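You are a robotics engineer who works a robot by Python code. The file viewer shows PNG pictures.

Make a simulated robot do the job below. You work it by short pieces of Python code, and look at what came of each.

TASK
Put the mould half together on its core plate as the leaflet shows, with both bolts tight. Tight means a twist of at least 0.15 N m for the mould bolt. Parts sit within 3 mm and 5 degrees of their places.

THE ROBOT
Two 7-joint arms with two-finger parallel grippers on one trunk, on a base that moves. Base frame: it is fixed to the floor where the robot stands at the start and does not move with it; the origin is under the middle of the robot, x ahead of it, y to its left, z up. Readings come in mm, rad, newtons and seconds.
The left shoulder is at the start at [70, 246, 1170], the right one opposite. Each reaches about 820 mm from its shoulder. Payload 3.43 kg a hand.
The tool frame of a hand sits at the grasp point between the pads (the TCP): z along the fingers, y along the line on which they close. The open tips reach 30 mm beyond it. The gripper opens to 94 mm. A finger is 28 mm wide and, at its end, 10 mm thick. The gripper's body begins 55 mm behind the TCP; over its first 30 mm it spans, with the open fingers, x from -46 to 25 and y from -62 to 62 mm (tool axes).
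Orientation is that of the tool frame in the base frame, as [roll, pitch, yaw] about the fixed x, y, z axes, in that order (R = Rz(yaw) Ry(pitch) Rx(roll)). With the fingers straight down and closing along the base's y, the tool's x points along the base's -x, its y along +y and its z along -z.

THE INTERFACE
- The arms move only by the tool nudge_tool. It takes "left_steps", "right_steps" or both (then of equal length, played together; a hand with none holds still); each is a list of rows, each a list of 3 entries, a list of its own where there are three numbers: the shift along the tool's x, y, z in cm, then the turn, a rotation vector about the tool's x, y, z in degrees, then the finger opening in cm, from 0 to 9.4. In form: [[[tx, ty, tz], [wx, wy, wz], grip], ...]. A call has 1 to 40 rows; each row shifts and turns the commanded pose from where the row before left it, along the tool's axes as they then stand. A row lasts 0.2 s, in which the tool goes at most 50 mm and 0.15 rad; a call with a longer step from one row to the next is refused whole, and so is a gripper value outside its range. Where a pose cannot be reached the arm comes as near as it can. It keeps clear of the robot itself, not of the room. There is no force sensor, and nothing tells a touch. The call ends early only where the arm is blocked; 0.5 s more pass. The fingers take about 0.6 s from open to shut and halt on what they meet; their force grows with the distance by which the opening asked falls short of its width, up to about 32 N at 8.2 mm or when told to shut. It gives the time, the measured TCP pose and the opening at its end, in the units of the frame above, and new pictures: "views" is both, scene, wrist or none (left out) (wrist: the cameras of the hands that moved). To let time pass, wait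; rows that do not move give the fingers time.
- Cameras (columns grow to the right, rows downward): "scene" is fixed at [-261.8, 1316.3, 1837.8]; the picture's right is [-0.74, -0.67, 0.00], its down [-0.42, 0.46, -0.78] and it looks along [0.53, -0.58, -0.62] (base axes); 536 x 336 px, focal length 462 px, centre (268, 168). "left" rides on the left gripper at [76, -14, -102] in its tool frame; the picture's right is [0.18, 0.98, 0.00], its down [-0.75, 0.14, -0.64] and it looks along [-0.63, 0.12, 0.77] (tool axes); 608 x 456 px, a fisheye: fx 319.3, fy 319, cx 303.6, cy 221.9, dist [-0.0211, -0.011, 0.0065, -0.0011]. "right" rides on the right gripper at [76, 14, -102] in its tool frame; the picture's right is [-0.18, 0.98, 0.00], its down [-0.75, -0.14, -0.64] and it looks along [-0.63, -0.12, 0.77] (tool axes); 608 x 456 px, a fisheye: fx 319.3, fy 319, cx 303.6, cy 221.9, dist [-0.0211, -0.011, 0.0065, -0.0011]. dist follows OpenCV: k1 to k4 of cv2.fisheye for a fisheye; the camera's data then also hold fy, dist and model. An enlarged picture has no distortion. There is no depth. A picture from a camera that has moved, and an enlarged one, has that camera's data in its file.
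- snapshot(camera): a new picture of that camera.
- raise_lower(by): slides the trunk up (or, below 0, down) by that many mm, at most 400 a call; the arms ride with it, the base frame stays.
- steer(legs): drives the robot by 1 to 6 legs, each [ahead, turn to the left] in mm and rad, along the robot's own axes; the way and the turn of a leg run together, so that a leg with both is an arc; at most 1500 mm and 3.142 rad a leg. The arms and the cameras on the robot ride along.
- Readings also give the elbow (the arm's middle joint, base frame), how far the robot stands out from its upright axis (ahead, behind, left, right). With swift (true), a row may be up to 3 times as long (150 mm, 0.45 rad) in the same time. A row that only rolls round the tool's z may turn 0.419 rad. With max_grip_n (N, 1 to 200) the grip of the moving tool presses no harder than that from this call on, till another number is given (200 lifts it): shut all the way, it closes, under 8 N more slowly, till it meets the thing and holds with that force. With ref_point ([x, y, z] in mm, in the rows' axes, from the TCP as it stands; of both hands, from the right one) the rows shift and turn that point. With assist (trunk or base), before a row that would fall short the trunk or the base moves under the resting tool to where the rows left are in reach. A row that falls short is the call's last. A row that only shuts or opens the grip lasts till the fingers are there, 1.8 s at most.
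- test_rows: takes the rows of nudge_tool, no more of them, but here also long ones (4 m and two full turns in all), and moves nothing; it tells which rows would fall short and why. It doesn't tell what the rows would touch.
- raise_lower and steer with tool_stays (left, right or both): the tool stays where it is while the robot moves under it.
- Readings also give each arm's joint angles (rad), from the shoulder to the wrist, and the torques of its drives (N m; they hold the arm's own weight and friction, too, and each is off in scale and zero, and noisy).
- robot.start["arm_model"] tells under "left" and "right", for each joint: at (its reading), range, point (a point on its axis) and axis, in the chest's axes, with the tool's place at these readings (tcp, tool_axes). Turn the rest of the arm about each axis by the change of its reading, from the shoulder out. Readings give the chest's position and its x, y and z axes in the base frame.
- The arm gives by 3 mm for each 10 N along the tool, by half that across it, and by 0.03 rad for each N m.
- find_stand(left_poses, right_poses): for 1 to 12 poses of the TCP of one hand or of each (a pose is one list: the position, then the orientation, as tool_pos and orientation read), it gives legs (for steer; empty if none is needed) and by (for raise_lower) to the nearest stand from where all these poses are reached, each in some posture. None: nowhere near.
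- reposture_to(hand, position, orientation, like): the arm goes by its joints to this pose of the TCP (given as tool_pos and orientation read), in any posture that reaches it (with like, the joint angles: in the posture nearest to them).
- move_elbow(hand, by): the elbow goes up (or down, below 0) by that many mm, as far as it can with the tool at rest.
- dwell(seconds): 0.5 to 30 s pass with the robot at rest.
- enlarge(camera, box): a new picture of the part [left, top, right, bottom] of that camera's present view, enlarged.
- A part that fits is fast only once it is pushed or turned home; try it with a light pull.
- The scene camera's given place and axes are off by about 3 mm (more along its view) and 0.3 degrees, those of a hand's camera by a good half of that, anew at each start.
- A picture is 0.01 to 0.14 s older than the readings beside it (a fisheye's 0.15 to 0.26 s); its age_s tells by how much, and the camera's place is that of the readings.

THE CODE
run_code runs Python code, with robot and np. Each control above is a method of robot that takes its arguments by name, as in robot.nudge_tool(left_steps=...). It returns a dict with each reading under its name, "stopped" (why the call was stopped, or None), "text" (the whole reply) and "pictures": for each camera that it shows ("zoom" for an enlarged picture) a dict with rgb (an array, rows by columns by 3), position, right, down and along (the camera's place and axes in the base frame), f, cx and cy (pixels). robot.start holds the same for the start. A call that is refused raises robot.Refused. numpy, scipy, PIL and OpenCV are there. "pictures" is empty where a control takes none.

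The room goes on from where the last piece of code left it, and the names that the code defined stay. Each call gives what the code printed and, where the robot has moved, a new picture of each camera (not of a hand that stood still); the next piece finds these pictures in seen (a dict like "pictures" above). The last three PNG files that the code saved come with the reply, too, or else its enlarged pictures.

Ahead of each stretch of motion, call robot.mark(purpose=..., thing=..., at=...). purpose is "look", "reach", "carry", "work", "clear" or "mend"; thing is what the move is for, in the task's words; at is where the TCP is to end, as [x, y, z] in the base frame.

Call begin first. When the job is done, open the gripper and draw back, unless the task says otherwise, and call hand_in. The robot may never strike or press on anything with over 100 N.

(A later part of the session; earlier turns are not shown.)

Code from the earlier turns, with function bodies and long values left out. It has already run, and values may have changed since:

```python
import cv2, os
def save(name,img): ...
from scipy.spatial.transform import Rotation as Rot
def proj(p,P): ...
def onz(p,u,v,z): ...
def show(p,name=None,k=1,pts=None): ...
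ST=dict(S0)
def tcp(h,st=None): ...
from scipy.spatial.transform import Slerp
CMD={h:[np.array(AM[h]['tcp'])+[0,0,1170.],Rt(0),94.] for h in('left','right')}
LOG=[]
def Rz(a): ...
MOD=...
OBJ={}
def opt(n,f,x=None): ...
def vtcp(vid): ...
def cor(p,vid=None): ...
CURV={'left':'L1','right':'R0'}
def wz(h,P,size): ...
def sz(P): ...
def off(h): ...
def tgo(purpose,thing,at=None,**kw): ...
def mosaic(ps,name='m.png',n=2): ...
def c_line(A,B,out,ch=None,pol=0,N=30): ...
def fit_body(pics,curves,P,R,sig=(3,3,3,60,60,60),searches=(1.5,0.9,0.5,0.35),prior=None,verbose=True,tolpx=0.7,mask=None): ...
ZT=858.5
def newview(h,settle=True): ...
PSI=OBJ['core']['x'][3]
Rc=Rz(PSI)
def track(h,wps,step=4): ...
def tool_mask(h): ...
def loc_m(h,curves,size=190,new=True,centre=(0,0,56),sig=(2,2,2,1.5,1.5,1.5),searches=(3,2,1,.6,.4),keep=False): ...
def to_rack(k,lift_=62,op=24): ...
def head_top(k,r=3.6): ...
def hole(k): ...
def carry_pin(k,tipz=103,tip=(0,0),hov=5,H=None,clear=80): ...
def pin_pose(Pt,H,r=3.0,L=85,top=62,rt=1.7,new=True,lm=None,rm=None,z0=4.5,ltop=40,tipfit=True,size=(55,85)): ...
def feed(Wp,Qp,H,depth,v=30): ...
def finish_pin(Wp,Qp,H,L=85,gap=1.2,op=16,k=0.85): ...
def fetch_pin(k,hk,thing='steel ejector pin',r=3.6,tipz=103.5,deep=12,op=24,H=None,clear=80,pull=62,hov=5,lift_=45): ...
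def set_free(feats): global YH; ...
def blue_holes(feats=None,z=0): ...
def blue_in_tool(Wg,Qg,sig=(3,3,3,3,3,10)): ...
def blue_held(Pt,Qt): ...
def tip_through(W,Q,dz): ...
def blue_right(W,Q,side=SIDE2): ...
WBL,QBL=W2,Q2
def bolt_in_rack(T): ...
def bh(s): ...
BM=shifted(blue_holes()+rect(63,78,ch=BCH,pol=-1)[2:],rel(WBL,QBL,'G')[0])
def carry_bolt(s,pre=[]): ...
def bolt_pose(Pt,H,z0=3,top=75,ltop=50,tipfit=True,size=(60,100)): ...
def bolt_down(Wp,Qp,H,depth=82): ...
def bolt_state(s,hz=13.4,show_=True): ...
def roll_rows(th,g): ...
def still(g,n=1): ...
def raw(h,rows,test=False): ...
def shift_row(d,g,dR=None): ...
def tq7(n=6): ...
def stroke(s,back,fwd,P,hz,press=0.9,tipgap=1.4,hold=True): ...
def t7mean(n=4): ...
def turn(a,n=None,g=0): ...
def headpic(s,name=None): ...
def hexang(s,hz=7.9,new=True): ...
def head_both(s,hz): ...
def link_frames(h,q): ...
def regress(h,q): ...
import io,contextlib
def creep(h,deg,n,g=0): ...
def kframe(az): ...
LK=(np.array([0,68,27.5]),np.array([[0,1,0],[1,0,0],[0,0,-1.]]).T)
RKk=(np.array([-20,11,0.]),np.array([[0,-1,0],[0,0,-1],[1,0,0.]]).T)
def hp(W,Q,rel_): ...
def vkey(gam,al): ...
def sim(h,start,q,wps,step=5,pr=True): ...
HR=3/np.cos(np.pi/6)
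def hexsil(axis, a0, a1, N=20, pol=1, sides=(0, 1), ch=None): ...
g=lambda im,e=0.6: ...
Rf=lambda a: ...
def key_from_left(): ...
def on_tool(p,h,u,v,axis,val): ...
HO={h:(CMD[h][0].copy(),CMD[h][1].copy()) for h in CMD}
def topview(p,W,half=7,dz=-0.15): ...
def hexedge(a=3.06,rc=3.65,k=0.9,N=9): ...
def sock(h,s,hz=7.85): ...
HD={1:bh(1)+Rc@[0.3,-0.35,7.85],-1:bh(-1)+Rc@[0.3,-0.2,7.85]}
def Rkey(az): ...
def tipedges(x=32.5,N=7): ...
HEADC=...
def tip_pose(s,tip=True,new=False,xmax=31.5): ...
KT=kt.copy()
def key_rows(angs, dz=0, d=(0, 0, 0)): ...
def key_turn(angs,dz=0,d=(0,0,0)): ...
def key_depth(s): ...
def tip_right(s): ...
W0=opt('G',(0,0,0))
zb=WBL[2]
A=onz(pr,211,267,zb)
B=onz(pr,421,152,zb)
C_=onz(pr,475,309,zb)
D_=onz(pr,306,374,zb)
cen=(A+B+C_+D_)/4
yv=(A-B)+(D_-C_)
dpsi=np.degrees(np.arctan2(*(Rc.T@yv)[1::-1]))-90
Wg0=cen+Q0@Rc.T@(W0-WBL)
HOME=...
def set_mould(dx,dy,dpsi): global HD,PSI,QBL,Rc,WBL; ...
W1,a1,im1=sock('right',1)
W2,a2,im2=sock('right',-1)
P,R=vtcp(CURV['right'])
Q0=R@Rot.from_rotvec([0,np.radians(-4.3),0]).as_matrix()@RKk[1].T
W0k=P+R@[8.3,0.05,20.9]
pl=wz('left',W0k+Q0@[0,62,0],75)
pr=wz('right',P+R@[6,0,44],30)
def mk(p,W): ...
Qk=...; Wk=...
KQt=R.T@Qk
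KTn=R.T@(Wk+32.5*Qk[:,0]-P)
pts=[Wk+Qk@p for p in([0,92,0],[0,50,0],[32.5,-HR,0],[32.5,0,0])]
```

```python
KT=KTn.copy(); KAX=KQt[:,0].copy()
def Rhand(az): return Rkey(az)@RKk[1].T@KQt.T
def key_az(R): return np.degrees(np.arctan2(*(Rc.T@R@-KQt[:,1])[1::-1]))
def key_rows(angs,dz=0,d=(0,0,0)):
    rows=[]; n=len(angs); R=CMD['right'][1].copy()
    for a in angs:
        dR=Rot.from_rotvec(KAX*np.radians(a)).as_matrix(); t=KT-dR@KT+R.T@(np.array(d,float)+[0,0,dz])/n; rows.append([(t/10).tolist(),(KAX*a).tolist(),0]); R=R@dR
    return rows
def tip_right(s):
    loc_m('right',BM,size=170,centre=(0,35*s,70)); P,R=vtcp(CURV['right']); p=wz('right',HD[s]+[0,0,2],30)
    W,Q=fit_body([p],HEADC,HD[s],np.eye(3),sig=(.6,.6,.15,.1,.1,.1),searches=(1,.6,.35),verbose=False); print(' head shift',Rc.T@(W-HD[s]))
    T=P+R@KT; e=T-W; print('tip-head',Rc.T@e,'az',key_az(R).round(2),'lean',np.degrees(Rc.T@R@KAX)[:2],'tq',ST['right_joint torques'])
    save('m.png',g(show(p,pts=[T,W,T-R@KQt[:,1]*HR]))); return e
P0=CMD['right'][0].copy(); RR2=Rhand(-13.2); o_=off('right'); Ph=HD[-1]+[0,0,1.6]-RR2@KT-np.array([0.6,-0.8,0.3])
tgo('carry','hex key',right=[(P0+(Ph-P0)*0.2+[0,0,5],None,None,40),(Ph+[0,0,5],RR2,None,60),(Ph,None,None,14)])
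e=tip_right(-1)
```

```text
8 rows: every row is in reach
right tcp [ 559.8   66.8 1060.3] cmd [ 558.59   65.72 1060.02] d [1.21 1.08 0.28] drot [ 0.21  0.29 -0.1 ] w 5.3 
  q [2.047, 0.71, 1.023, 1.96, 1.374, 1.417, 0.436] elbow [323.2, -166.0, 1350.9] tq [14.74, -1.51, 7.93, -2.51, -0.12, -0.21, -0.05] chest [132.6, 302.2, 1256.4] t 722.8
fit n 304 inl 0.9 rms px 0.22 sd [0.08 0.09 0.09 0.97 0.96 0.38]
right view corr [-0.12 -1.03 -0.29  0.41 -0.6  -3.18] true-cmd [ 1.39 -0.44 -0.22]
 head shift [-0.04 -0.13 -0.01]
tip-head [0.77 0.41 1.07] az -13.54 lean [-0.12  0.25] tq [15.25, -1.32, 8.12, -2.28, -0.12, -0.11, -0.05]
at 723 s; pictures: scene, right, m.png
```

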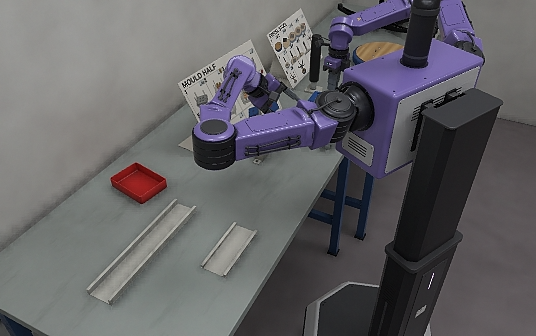

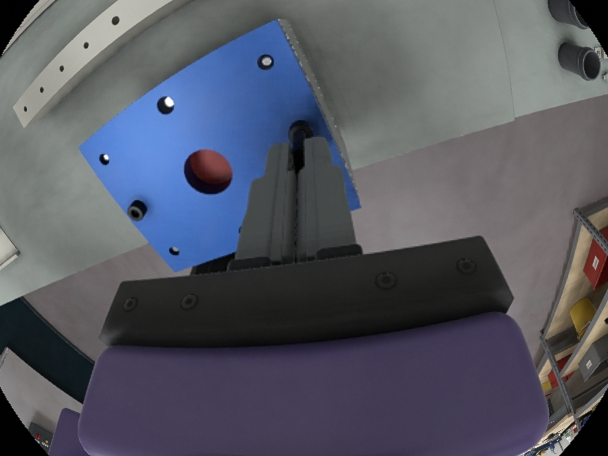

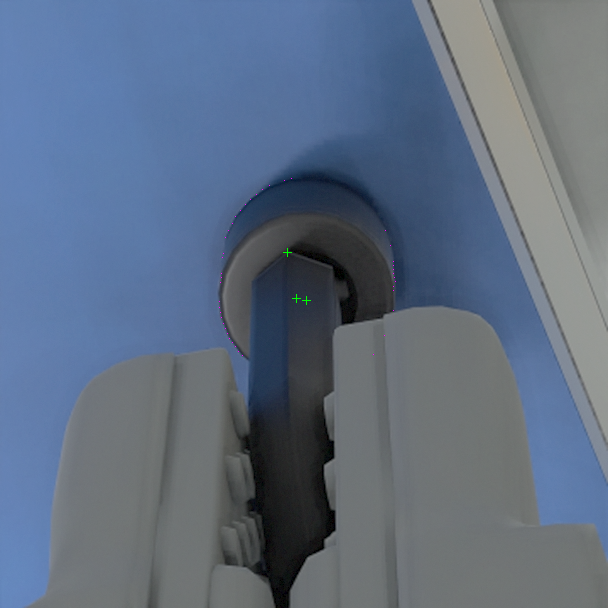

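```python
with contextlib.redirect_stdout(io.StringIO()): tgo(None,None,right=[(CMD['right'][0]-e+[0,0,0.6],None,None,5)],win=0.2)
e=tip_right(-1)
```

```text
fit n 307 inl 0.92 rms px 0.27 sd [0.08 0.09 0.09 0.97 0.96 0.39]
right view corr [ 0.61 -0.75 -0.56 -0.01 -1.2  -3.52] true-cmd [ 1.3  -0.47  0.07]
 head shift [-0.05 -0.12 -0.03]
tip-head [-0.1   0.01  0.9 ] az -13.53 lean [-0.15  0.26] tq [15.1, -1.31, 8.13, -2.4, -0.11, -0.13, -0.05]
at 724 s; pictures: scene, m.png
```

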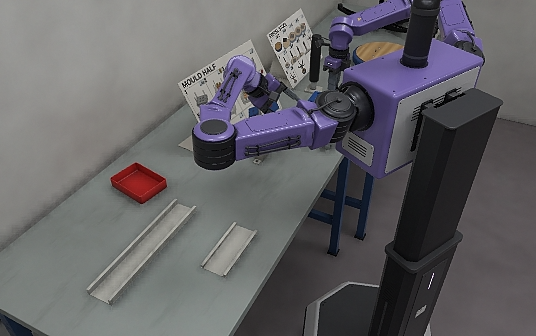

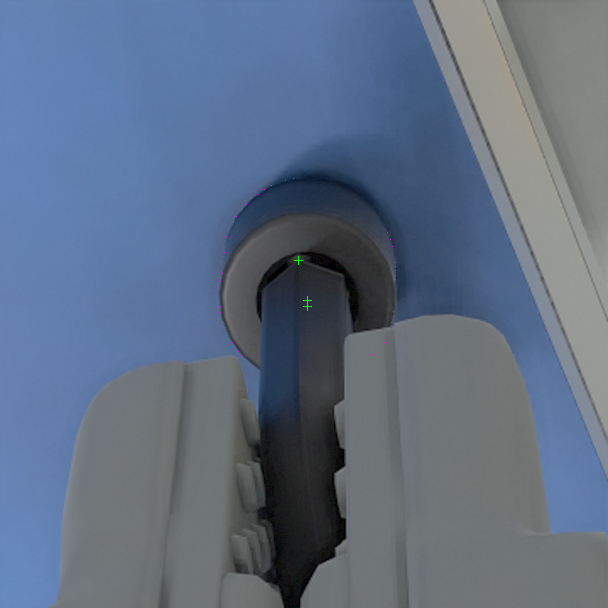

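```python
def key_turn(angs,dz=0,d=(0,0,0)):
    with contextlib.redirect_stdout(io.StringIO()): raw('right',key_rows(angs,dz,d))
    P_,R_=tcp('right'); lag=np.degrees(Rot.from_matrix(R_@CMD['right'][1].T).as_rotvec())[2]
    print('az cmd',key_az(CMD['right'][1]).round(1),'lag',lag.round(2),'d',(P_-CMD['right'][0]).round(1),'tq',ST['right_joint torques'],'w',ST['right_width'])
    return ST['right_joint torques'][6]+0.03
robot.mark(purpose='work',thing='mould bolt',at=[float(x) for x in CMD['right'][0]-[0,0,4.5]])
key_turn([0,0,0.5,1.0],dz=-3.0,d=Rc@[0.1,0,0])
e=tip_right(-1)
```

```text
az cmd -14.7 lag -0.23 d [0.9 0.2 0.2] tq [15.91, -1.44, 7.93, -2.36, -0.34, -0.1, -0.01] w 5.5
fit n 296 inl 0.91 rms px 0.26 sd [0.08 0.09 0.09 0.98 0.98 0.39]
right view corr [-0.02 -0.44 -0.18 -0.39 -0.81 -2.55] true-cmd [ 1.09 -0.12  0.44]
 head shift [-0.03 -0.17 -0.  ]
tip-head [-0.01  0.09 -1.73] az -15.1 lean [-0.03 -0.12] tq [15.46, -0.7, 8.12, -2.7, -0.31, -0.23, -0.06]
at 726 s; pictures: scene, m.png
```

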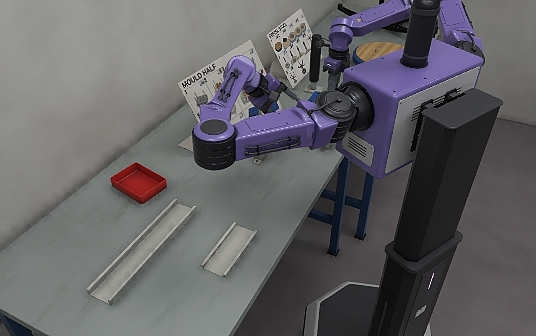

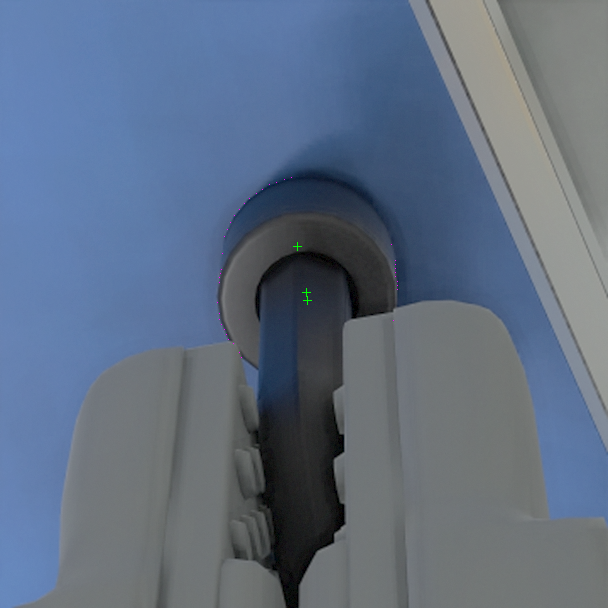

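```python
key_turn([0,0.5,1.0],dz=-2.0)
for i in range(7):
    t=key_turn([1,1])
    if t>0.36: break
e=tip_right(-1)
```

```text
az cmd -16.2 lag -0.22 d [1.1 1.1 0.2] tq [15.73, -1.34, 7.75, -2.24, -0.27, -0.09, -0.01] w 5.5
az cmd -18.2 lag 0.01 d [1.1 1.2 0.2] tq [14.76, -1.06, 7.91, -2.56, -0.28, -0.1, 0.08] w 5.3
az cmd -20.2 lag 0.52 d [-0.   0.5  0.3] tq [14.5, -1.17, 7.92, -2.66, 0.03, 0.08, 0.35] w 5.3
fit n 278 inl 0.89 rms px 0.22 sd [0.08 0.1  0.09 0.95 1.06 0.41]
right view corr [ 0.76 -0.4   0.2   0.97  0.23 -3.09] true-cmd [1.12 0.05 0.19]
 head shift [ 0.09 -0.28 -0.01]
tip-head [-0.09  0.63 -3.98] az -19.92 lean [-0.09  0.07] tq [15.4, -0.94, 7.61, -2.2, -0.11, -0.08, 0.37]
at 729 s; pictures: scene, right, m.png
```

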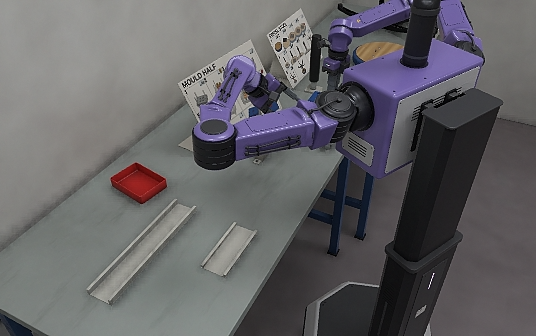

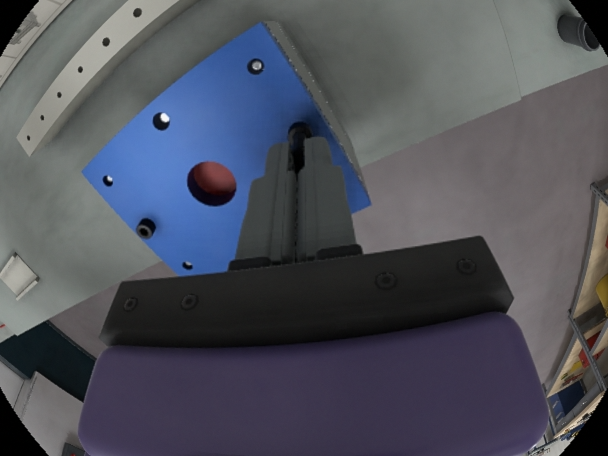

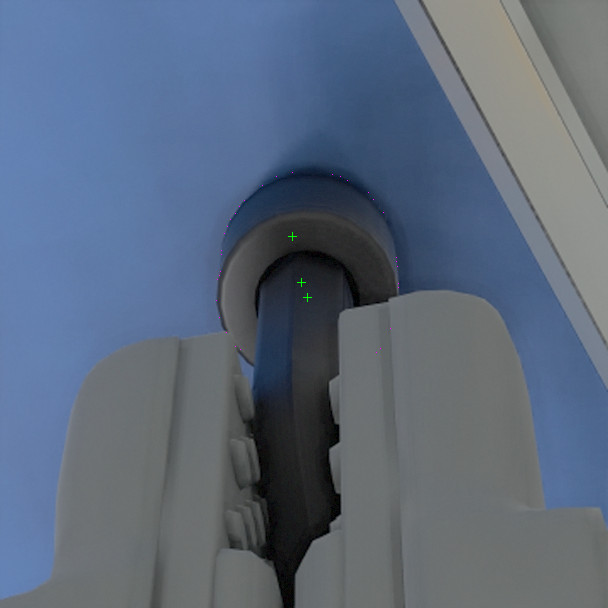

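```python
key_turn([-1.5,-2,-2,0])
robot.mark(purpose='clear',thing='hex key',at=[float(x) for x in CMD['right'][0]+[0,0,12]])
key_turn([0,0,0],dz=2.5)
e=tip_right(-1)
```

```text
az cmd -14.7 lag -0.22 d [0.1 1.7 0.3] tq [15.66, -1.28, 7.77, -2.39, -0.3, -0.27, -0.02] w 5.4
az cmd -14.7 lag -0.23 d [1.4 1.7 1.6] tq [15.37, -0.62, 8.18, -2.18, -0.28, -0.34, 0.0] w 5.4
fit n 293 inl 0.91 rms px 0.26 sd [0.08 0.09 0.09 0.98 0.98 0.39]
right view corr [-0.27 -0.63 -0.84  0.68 -0.36 -2.55] true-cmd [0.96 0.29 0.17]
 head shift [-0.05 -0.16  0.06]
tip-head [ 0.12  0.51 -1.54] az -15.08 lean [ 0.1  -0.13] tq [14.8, -0.83, 8.09, -2.32, -0.19, -0.24, -0.04]
at 732 s; pictures: scene, right, m.png
```

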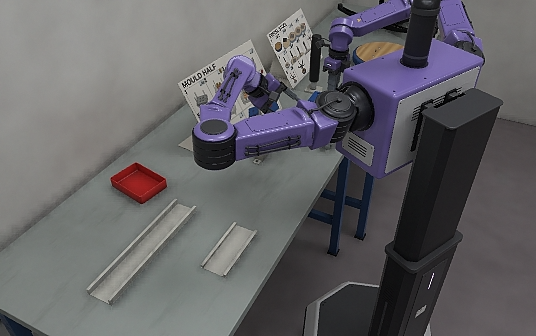

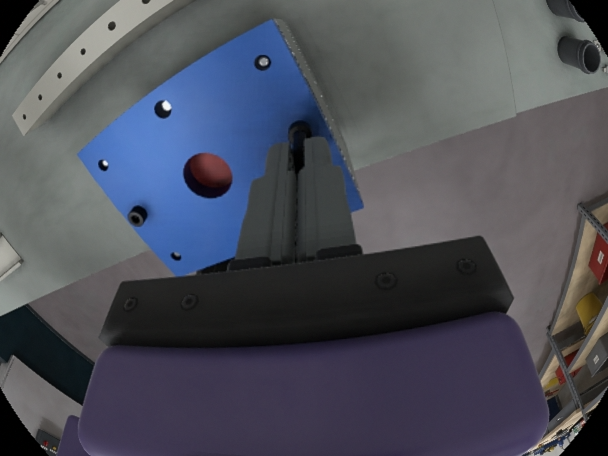

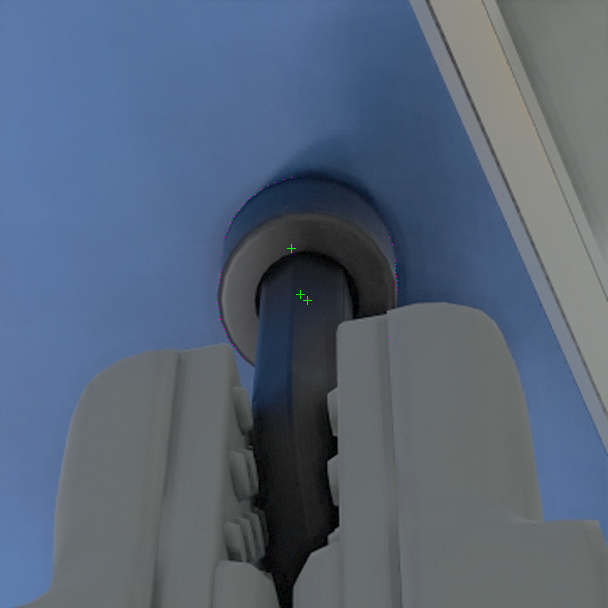

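```python
key_turn([0,0,0,0],dz=11)
e=tip_right(-1); W2,a2,im2=sock('right',-1); W1,a1,im1=sock('right',1)
loc_m('left',BM,size=170,centre=(0,20,70))
P,R=vtcp(CURV['right']); Q0=R@KQt; W0k=P+R@KT-32.5*Q0[:,0]
pl=wz('left',W0k+Q0@[0,62,0],75); pr=wz('right',P+R@[6,0,48],30)
Wk,Qk=fit_body([pl,pr],[hexsil(1,52,90,N=40,pol=0),hexsil(0,20,31.5,N=16,pol=0),tipedges()],W0k,Q0,sig=(1.5,1.5,.5,3,3,60),searches=(2,1.2,.7,.4),mask=mk)
print('corner',R.T@(Wk-P),'tip',R.T@(Wk+32.5*Qk[:,0]-P),'rot',np.degrees(Rot.from_matrix(R.T@Qk@RKk[1]).as_rotvec()))
pts=[Wk+Qk@p for p in([0,92,0],[0,50,0],[32.5,-HR,0],[32.5,0,0])]
mosaic([g(show(pl,pts=pts)),g(show(pr,pts=pts)),im1,im2])
```

```text
az cmd -14.7 lag -0.11 d [-0.5  0.6  1.1] tq [15.44, -0.74, 7.9, -2.13, -0.09, -0.07, -0.07] w 5.4
fit n 304 inl 0.92 rms px 0.33 sd [0.08 0.09 0.1  1.   0.97 0.38]
right view corr [ 1.1   0.01 -0.67 -0.49 -0.72 -2.46] true-cmd [ 0.99  0.14 -0.05]
 head shift [-0.09 -0.12  0.03]
tip-head [0.19 0.34 9.27] az -15.07 lean [ 0.14 -0.09] tq [14.85, -0.95, 8.07, -2.47, -0.12, -0.13, -0.05]
right -1 head [ 0.23 -0.33  7.92] corner angle 48.0 score 0.21 0.05
right 1 head [ 0.38 -0.18  7.89] corner angle 40.0 score 1.29 0.57
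fit n 226 inl 0.92 rms px 0.23 sd [0.06 0.17 0.08 0.81 0.6  0.48]
left view corr [ 1.42 -0.3   0.28  0.75 -0.27 -3.54] true-cmd [ 1.16  2.4  -2.27]
fit n 109 inl 0.89 rms px 0.45 sd [0.06 0.07 0.11 2.76 1.91 2.98]
corner [ 7.64 -1.23 20.49] tip [ 5.36 -1.29 52.91] rot [ 0.12 -4.02 -0.11]
at 733 s; pictures: scene, right, m.png
```

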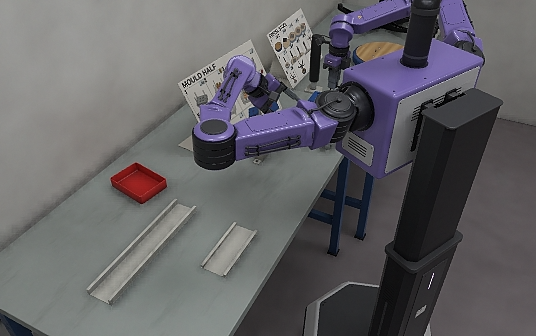

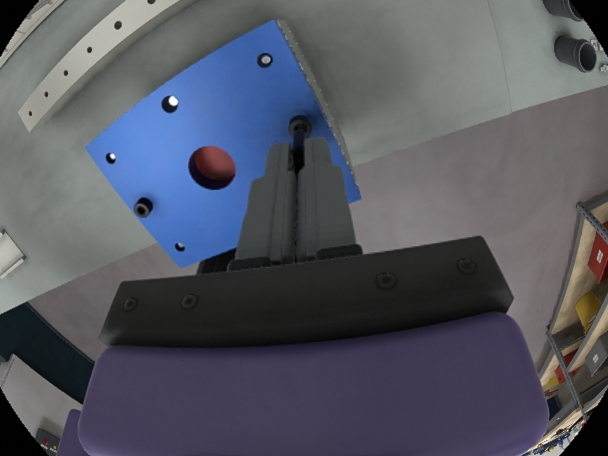

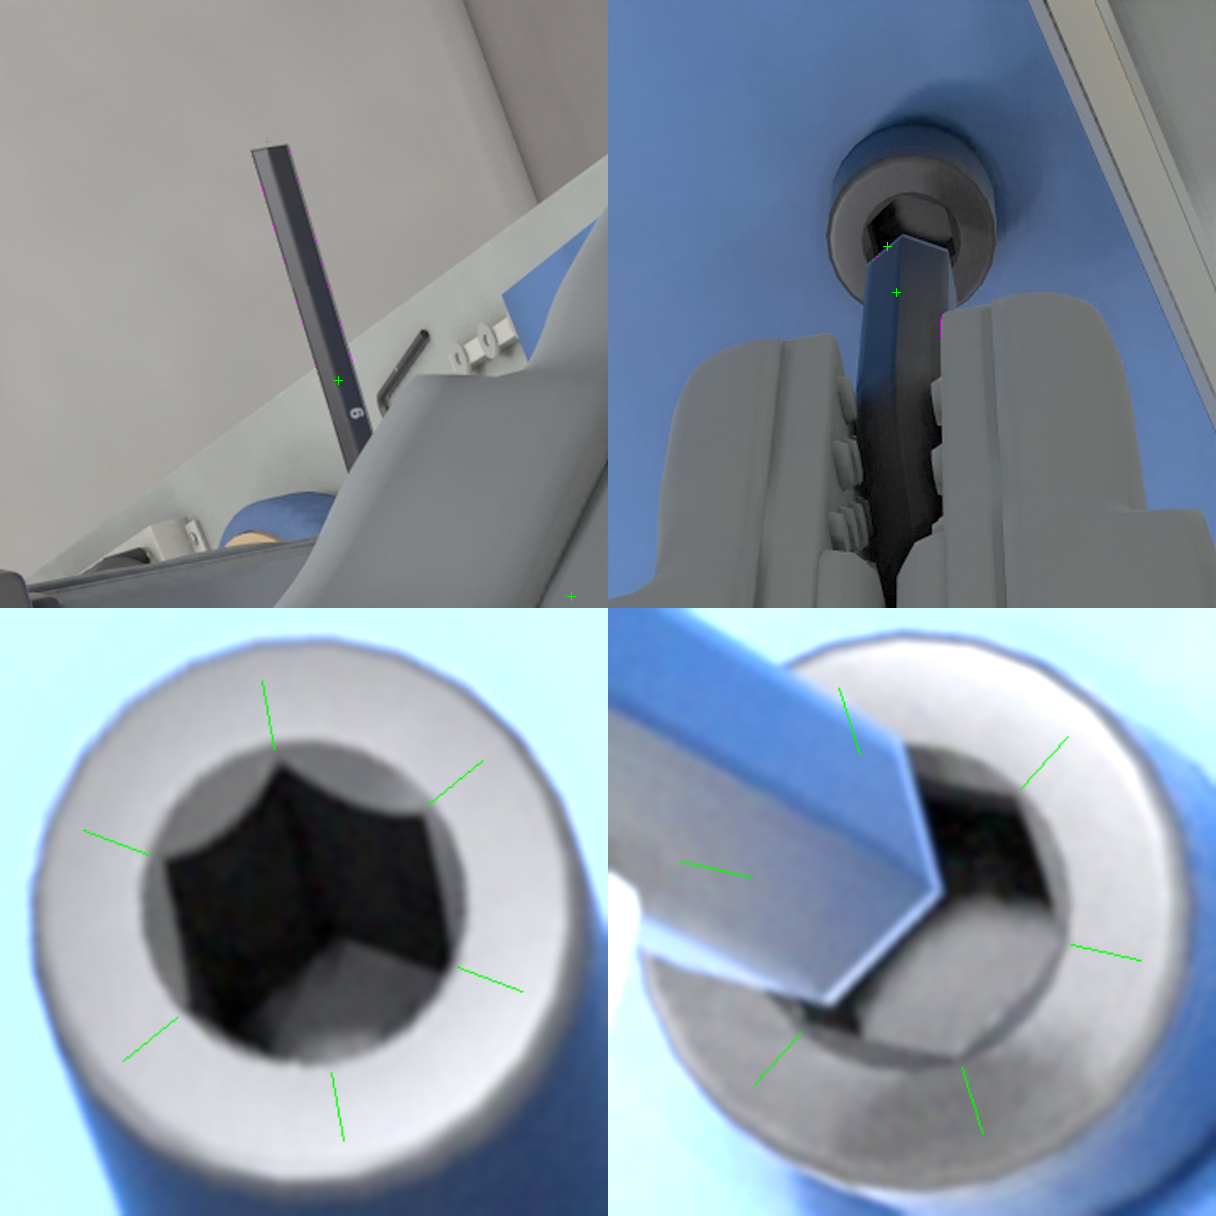

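```python
KQt=Rot.from_rotvec([0,np.radians(-4.0),0]).as_matrix()@RKk[1].T; KCt=np.array([8.2,0,20.6])
Who=HO['right'][0]+HO['right'][1]@[7.8,0.07,20.1]; Qho=HO['right'][1]@RKk[1].T
RRb=Qho@KQt.T; PRb=Who-RRb@KCt
P0=CMD['right'][0].copy(); R0=CMD['right'][1].copy(); sl=Slerp([0,1],Rot.from_matrix([R0,RRb])); Rf=lambda a:sl(a).as_matrix()
wr=[(P0+[0,4,22],None,None,70),(P0+(PRb-P0)*[.5,.5,0]+[0,0,50],Rf(0.5),None,130),(PRb,RRb,None,100)]
PLb,RLb=HO['left']; wl=[(None,None,None,50,0.9),(PLb-RLb@[0,0,45],RLb,24,70),(PLb-RLb@[0,0,16],None,None,40)]
track('right',wr); track('left',wl)
r=tgo('carry','hex key',at=PRb,left=wl,right=wr)
newview('left'); newview('right')
P,R=vtcp(CURV['right']); Wk,Qk=P+R@KCt,R@KQt; Pl,Rl=vtcp(CURV['left'])
print('left tcp in key',Qk.T@(Pl-Wk),'rot',np.degrees(Rot.from_matrix(Rl.T@Qk@LK[1]).as_rotvec()))
pl=wz('left',Wk+Qk@[0,70,0],60); pr=wz('right',Wk+Qk@[0,60,15],70); ends=[Wk+Qk@[HR*np.cos(t),92,HR*np.sin(t)] for t in np.radians(np.arange(0,360,60))]
mosaic([g(show(pl,pts=ends)),g(show(pr,pts=ends))])
```

```text
0 [ 558.   66. 1072.] [2.05 0.72 1.05 1.97 1.36 1.45 0.45] 0.0 [ 322. -167. 1354.] 397
4 [ 567.  128. 1108.] [1.92 0.75 1.29 1.97 1.43 1.37 0.68] 0.0 [ 327. -173. 1331.] 395
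8 [ 579.  214. 1120.] [1.73 0.71 1.45 2.02 1.38 1.02 1.17] 0.0 [ 344. -166. 1294.] 383
11 [ 584.  253. 1121.] [1.66 0.66 1.47 2.04 1.25 0.83 1.48] 0.0 [ 356. -157. 1279.] 378
0 [ 507.  399. 1133.] [ 1.88  1.47  1.27  2.3  -0.46 -1.36  0.83] 0.0 [ 369.  794. 1269.] 311
4 [ 508.  399. 1133.] [ 1.85  1.47  1.3   2.3  -0.46 -1.36  0.83] 0.0 [ 370.  794. 1269.] 311
8 [ 534.  367. 1147.] [ 1.85  1.31  1.34  2.19 -0.45 -1.32  0.86] 0.0 [ 410.  771. 1282.] 341
12 [ 558.  331. 1157.] [ 1.84  1.15  1.36  2.08 -0.44 -1.28  0.88] 0.0 [ 446.  743. 1294.] 370
16 [ 551.  317. 1141.] [ 1.82  1.11  1.35  2.09 -0.49 -1.2   0.87] 0.0 [ 454.  736. 1291.] 366
17 rows: every row is in reach
left tcp [ 552.3  319.  1138.8] cmd [ 551.37  316.62 1140.76] d [ 0.93  2.38 -1.96] drot [-0.17  0.21 -0.24] w 24.6 
  q [1.852, 1.108, 1.309, 2.087, -0.469, -1.201, 0.852] elbow [450.7, 735.8, 1293.2] tq [11.96, -1.55, 7.79, 0.41, 0.48, 0.59, -0.08] chest [132.7, 302.1, 1256.2] t 736.9
right tcp [ 585.8  253.7 1120.4] cmd [ 584.05  253.28 1120.61] d [ 1.75  0.42 -0.21] drot [ 0.04  0.2  -0.19] w 5.4 
  q [1.773, 0.646, 1.363, 2.04, 1.346, 0.75, 1.506] elbow [356.3, -153.1, 1304.1] tq [14.99, 0.18, 9.05, -1.12, -0.13, -0.69, -0.07] chest [132.7, 302.1, 1256.2] t 736.9
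left tcp in key [-1.29 67.91 44.29] rot [-0.19 -0.01 -0.06]
at 737 s; pictures: scene, right, left, m.png
```

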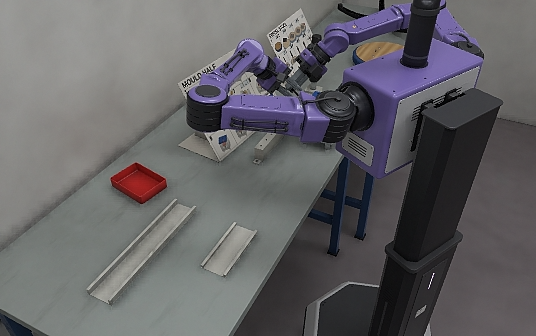

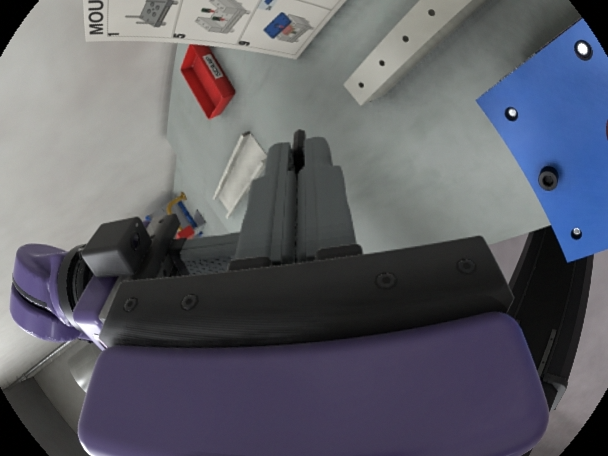

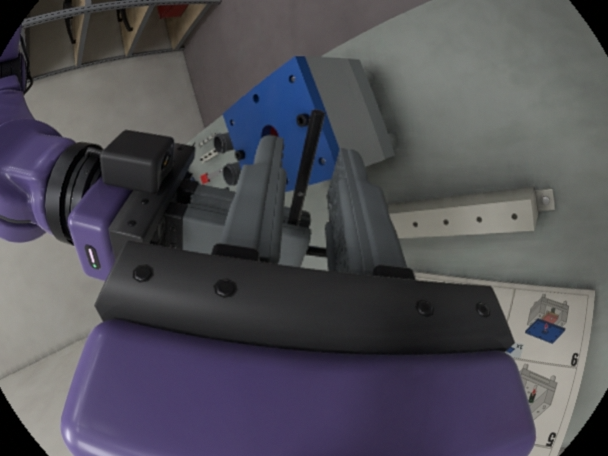

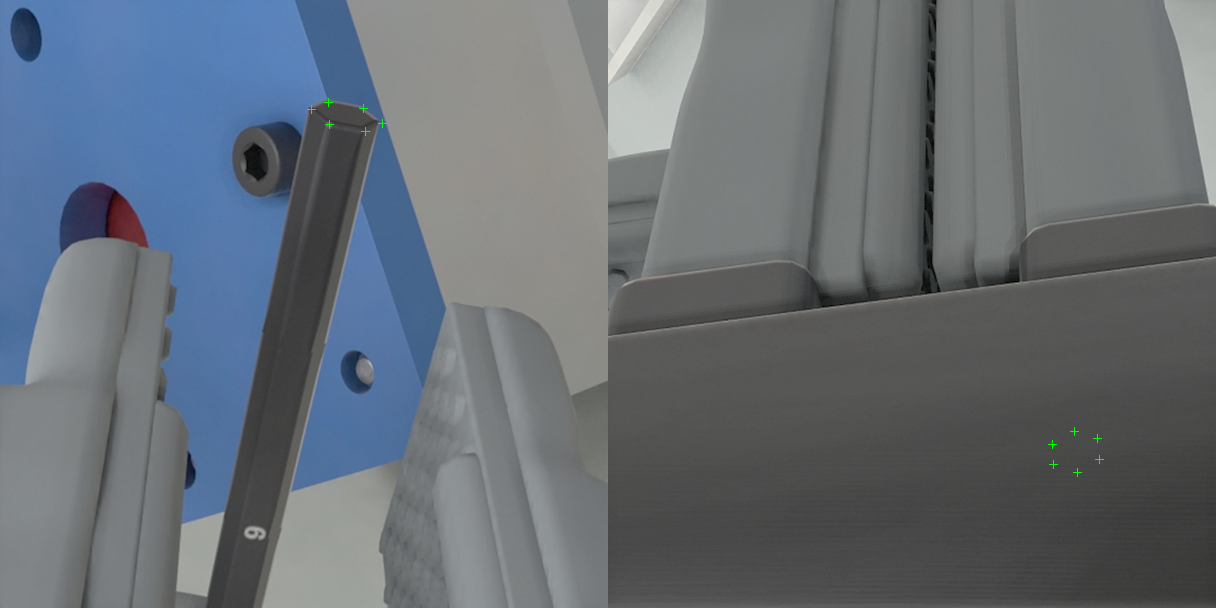

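```python
Rl_=CMD['left'][1]; Pg=CMD['left'][0]+Rl_@[0,0.9,18.2]
tgo('reach','hex key',left=[(Pg,None,18,30),(None,None,None,50,0.4),(None,None,0,50,0.5),(None,None,None,50,0.4)])
newview('left'); newview('right'); P,R=vtcp(CURV['right']); Wk,Qk=P+R@KCt,R@KQt; Pl,Rl=vtcp(CURV['left'])
print('widths',ST['left_width'],ST['right_width'],'left tcp in key',Qk.T@(Pl-Wk))
Wk2,Qk2=key_from_left(); pl=wz('left',Wk2+Qk2@[0,80,0],40); ends=[Wk2+Qk2@[HR*np.cos(t),92,HR*np.sin(t)] for t in np.radians(np.arange(0,360,60))]
ps=sz(Wk+Qk@[0,50,0]); mosaic([g(show(pl,pts=ends)),show(ps,k=2)])
```

```text
12 rows: every row is in reach
left tcp [ 547.   306.8 1124.3] cmd [ 546.2   305.53 1127.25] d [ 0.8   1.27 -2.95] drot [-0.22  0.36 -0.24] w 6.6 
  q [1.831, 1.079, 1.292, 2.096, -0.513, -1.14, 0.84] elbow [459.7, 731.7, 1290.7] tq [12.3, -1.0, 7.86, 0.31, 0.52, 0.43, -0.12] chest [132.6, 302.3, 1256.2] t 750.0
widths 6.6 5.4 left tcp in key [-0.07 67.58 24.67]
at 751 s; pictures: scene, left, m.png
```

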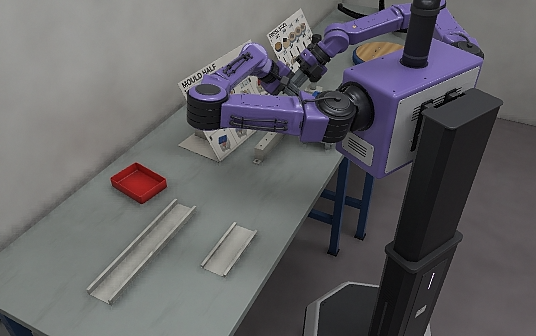

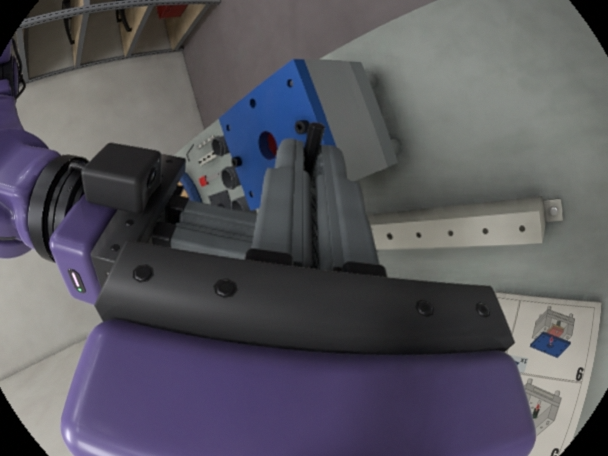

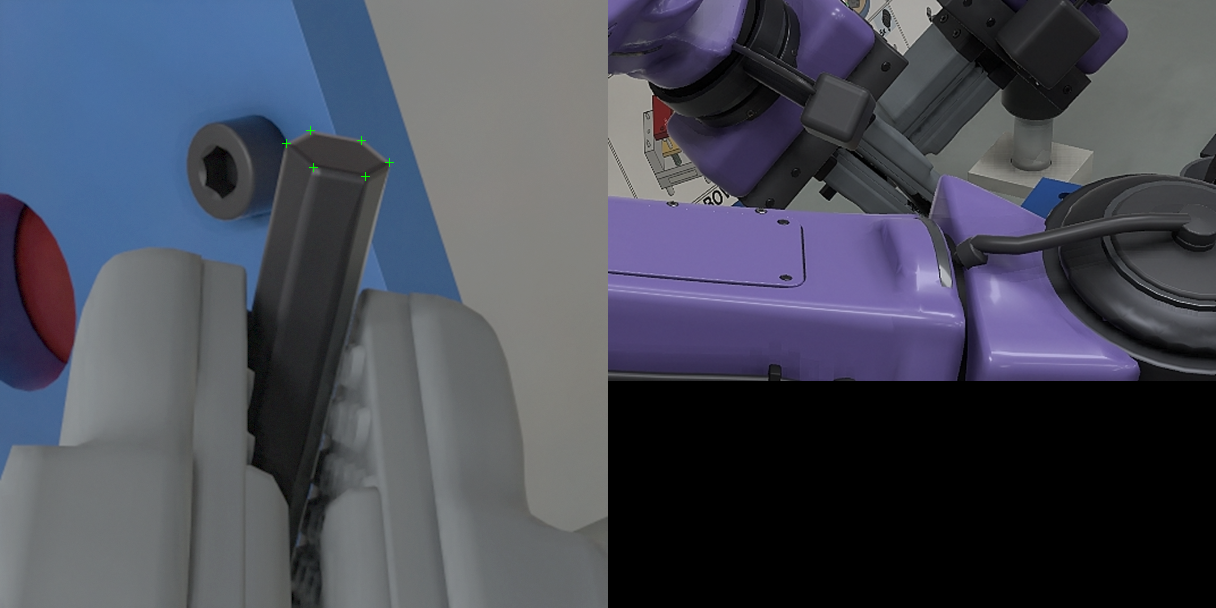

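```python
for l in LOG[-4:]: print(l['clock'],l.get('left_width'),l.get('stopped'),[k for k in l if k not in ('stopped','text','clock','pictures') and not k.startswith(('left_','right_'))]); 
print(LOG[-2]['text'][:1500])
pl=wz('left',Pl+Rl@[10,0,24],24); pl2=wz('left',Pl+Rl@[0,-50,-10],130); mosaic([g(pl['rgb']),g(pl2['rgb'])])
```

```text
736.9 24.6 None ["left joints allow a turn about the tool's z of", "right joints allow a turn about the tool's z of", 'trunk travel left (down, up)', 'robot x, y, heading', 'stands out', 'chest position', 'chest axes']
737.4 24.6 None ['trunk travel left (down, up)', 'robot x, y, heading', 'stands out', 'chest position', 'chest axes']
750.0 6.6 None ["left joints allow a turn about the tool's z of", 'trunk travel left (down, up)', 'robot x, y, heading', 'stands out', 'chest position', 'chest axes']
750.5 6.6 None ['trunk travel left (down, up)', 'robot x, y, heading', 'stands out', 'chest position', 'chest axes']
clock: 750.0
left_tool_pos: [547.0, 306.8, 1124.3]
left_orientation: [-2.35, -0.004, 2.701]
left_width: 6.6
left_joint angles: [1.831, 1.079, 1.292, 2.096, -0.513, -1.14, 0.84]
left_joint torques: [12.3, -1.0, 7.86, 0.31, 0.52, 0.43, -0.12]
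left_elbow: [459.7, 731.7, 1290.7]
right_tool_pos: [585.9, 253.8, 1120.4]
right_orientation: [-2.354, -0.047, -0.488]
right_width: 5.4
right_joint angles: [1.775, 0.646, 1.363, 2.04, 1.342, 0.75, 1.508]
right_joint torques: [15.19, -0.02, 9.03, -1.14, -0.17, -0.69, -0.04]
right_elbow: [356.3, -153.1, 1304.1]
left joints allow a turn about the tool's z of: [4.363, -3.491]
trunk travel left (down, up): [-839.0, 1.0]
robot x, y, heading: [135.7, 301.7, -0.215]
stands out: [526.0, 272.0, 559.0, 464.0]
chest position: [132.6, 302.3, 1256.2]
chest axes: [[0.977, -0.2132, -0.0002], [0.2132, 0.977, -0.0001], [0.0002, 0.0, 1.0]]
at 751 s; pictures: m.png
```

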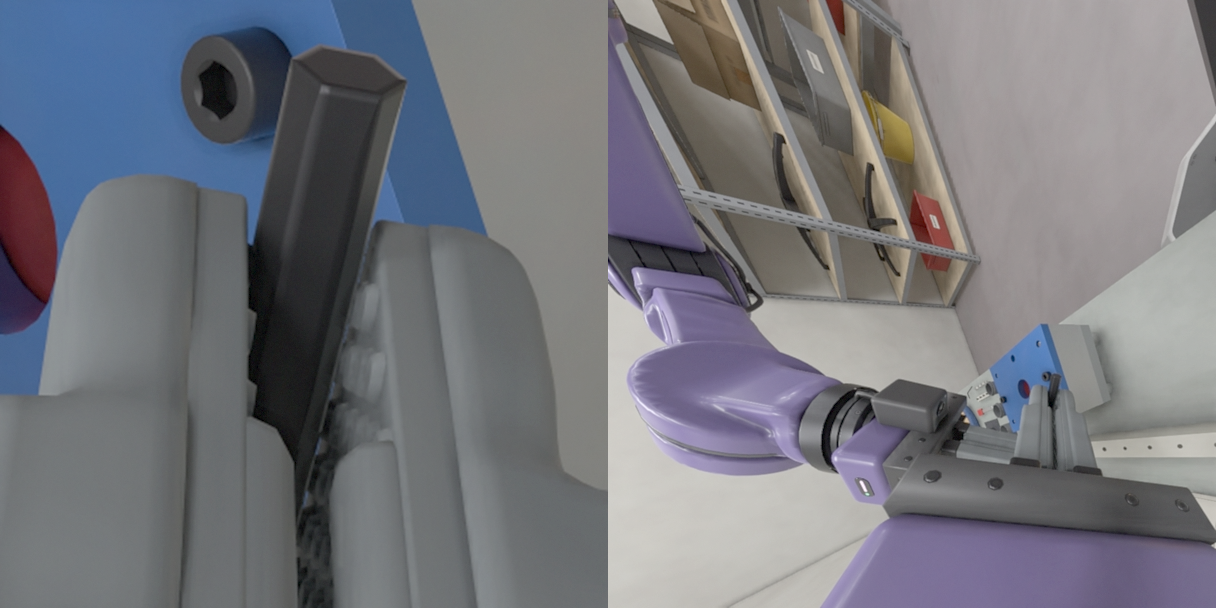

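```python
Pr0=CMD['right'][0].copy(); Rr0=CMD['right'][1].copy()
robot.mark(purpose='clear',thing='hex key',at=[float(x) for x in Pr0-Rr0@[0,0,50]])
raw('right',still(12,2))
newview('left'); newview('right'); print(ST['left_width'],ST['right_width'])
Wk2,Qk2=key_from_left(); pl=wz('left',Wk2+Qk2@[0,80,0],40); ends=[Wk2+Qk2@[HR*np.cos(t),92,HR*np.sin(t)] for t in np.radians(np.arange(0,360,60))]
P,R=vtcp(CURV['right']); pr=wz('right',P+R@[6,0,36],40)
mosaic([g(show(pl,pts=ends)),g(show(pr,pts=[P+R@(KCt+KQt@[32.5,-HR,0])]))])
```

```text
right tcp [ 586.1  253.9 1120.2] cmd [ 584.05  253.28 1120.61] d [ 2.05  0.62 -0.41] drot [ 0.11  0.09 -0.13] w 12.5 
  q [1.773, 0.646, 1.363, 2.04, 1.344, 0.749, 1.508] elbow [356.3, -153.1, 1304.1] tq [14.59, -0.4, 9.02, -1.11, -0.14, -0.65, -0.09] chest [132.6, 302.3, 1256.2] t 751.3
6.6 12.5
at 752 s; pictures: scene, right, m.png
```

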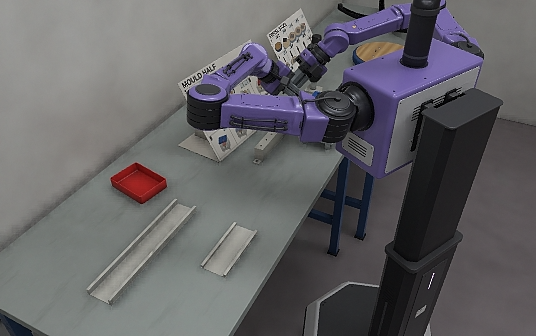

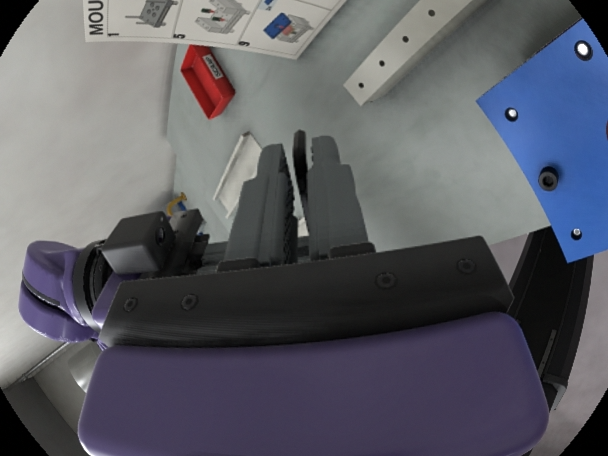

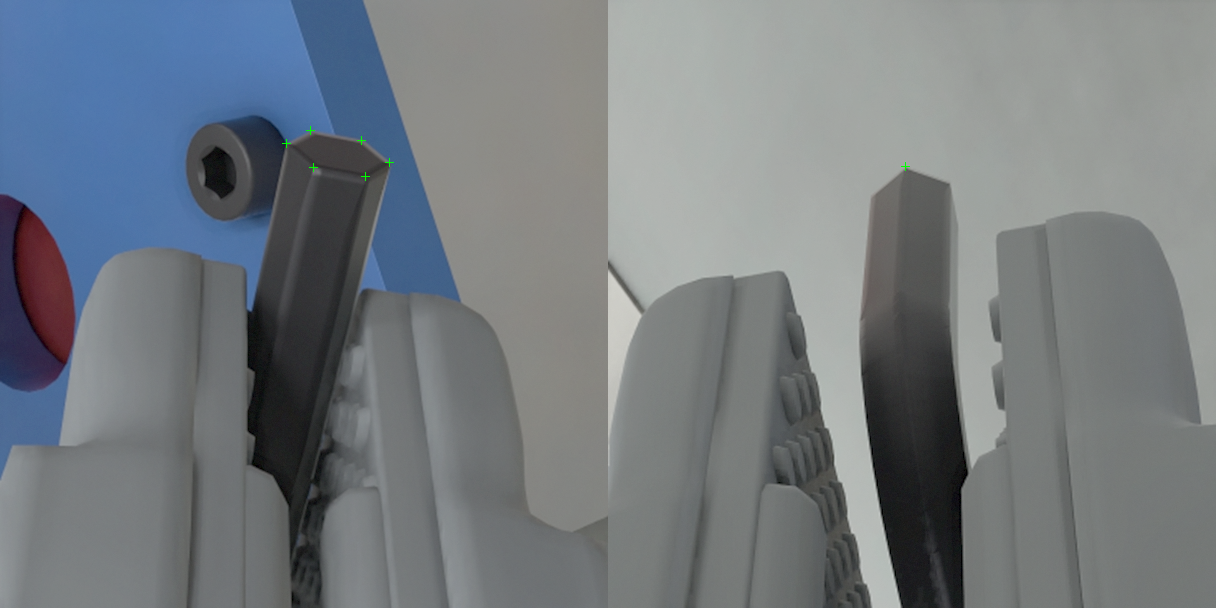

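```python
s0=dict(robot.start['pictures']['scene']); s0=cor(s0,'scene')
Wc=HOME['core'][:3]; u,v=proj(s0,Wc); im=s0['rgb']; k=8; l,t=int(u-40),int(v-30); crop=cv2.resize(im[t:t+60,l:l+80],None,fx=k,fy=k,interpolation=cv2.INTER_CUBIC)
print({f:(np.round(c,1).tolist(),r) for f,(c,r) in MOD['core'].items()})
for f,(c,r) in MOD['core'].items():
    uu,vv=proj(s0,Wc+HOME['Rc']@c); cv2.drawMarker(crop,(int((uu-l)*k),int((vv-t)*k)),(0,255,0),cv2.MARKER_CROSS,9,1)
pl=wz('left',WBL+Rc@[0,-330,-120],420)
gp=[HOME['WBL']+HOME['Rc']@[x,y,ZT-WBL[2]] for x in(-60,0,60) for y in(-250,-300,-350,-400,-450)]
sc=sz(HOME['WBL']+HOME['Rc']@[0,-330,-140])
mosaic([crop,show(pl,pts=gp),show(sc,pts=gp)])
```

```text
{'c': ([0.0, 0.0, 0.0], 4.7), 'bl': ([0.0, 63.0, 0.0], 4.45), 'br': ([0.0, -63.0, 0.0], 4.45), 'h0': ([21.0, 20.0, 0.0], 11.4), 'h1': ([21.0, -20.0, 0.0], 11.4), 'h2': ([-21.0, -20.0, 0.0], 11.4), 'h3': ([-21.0, 20.0, 0.0], 11.4)}
at 752 s; pictures: m.png
```

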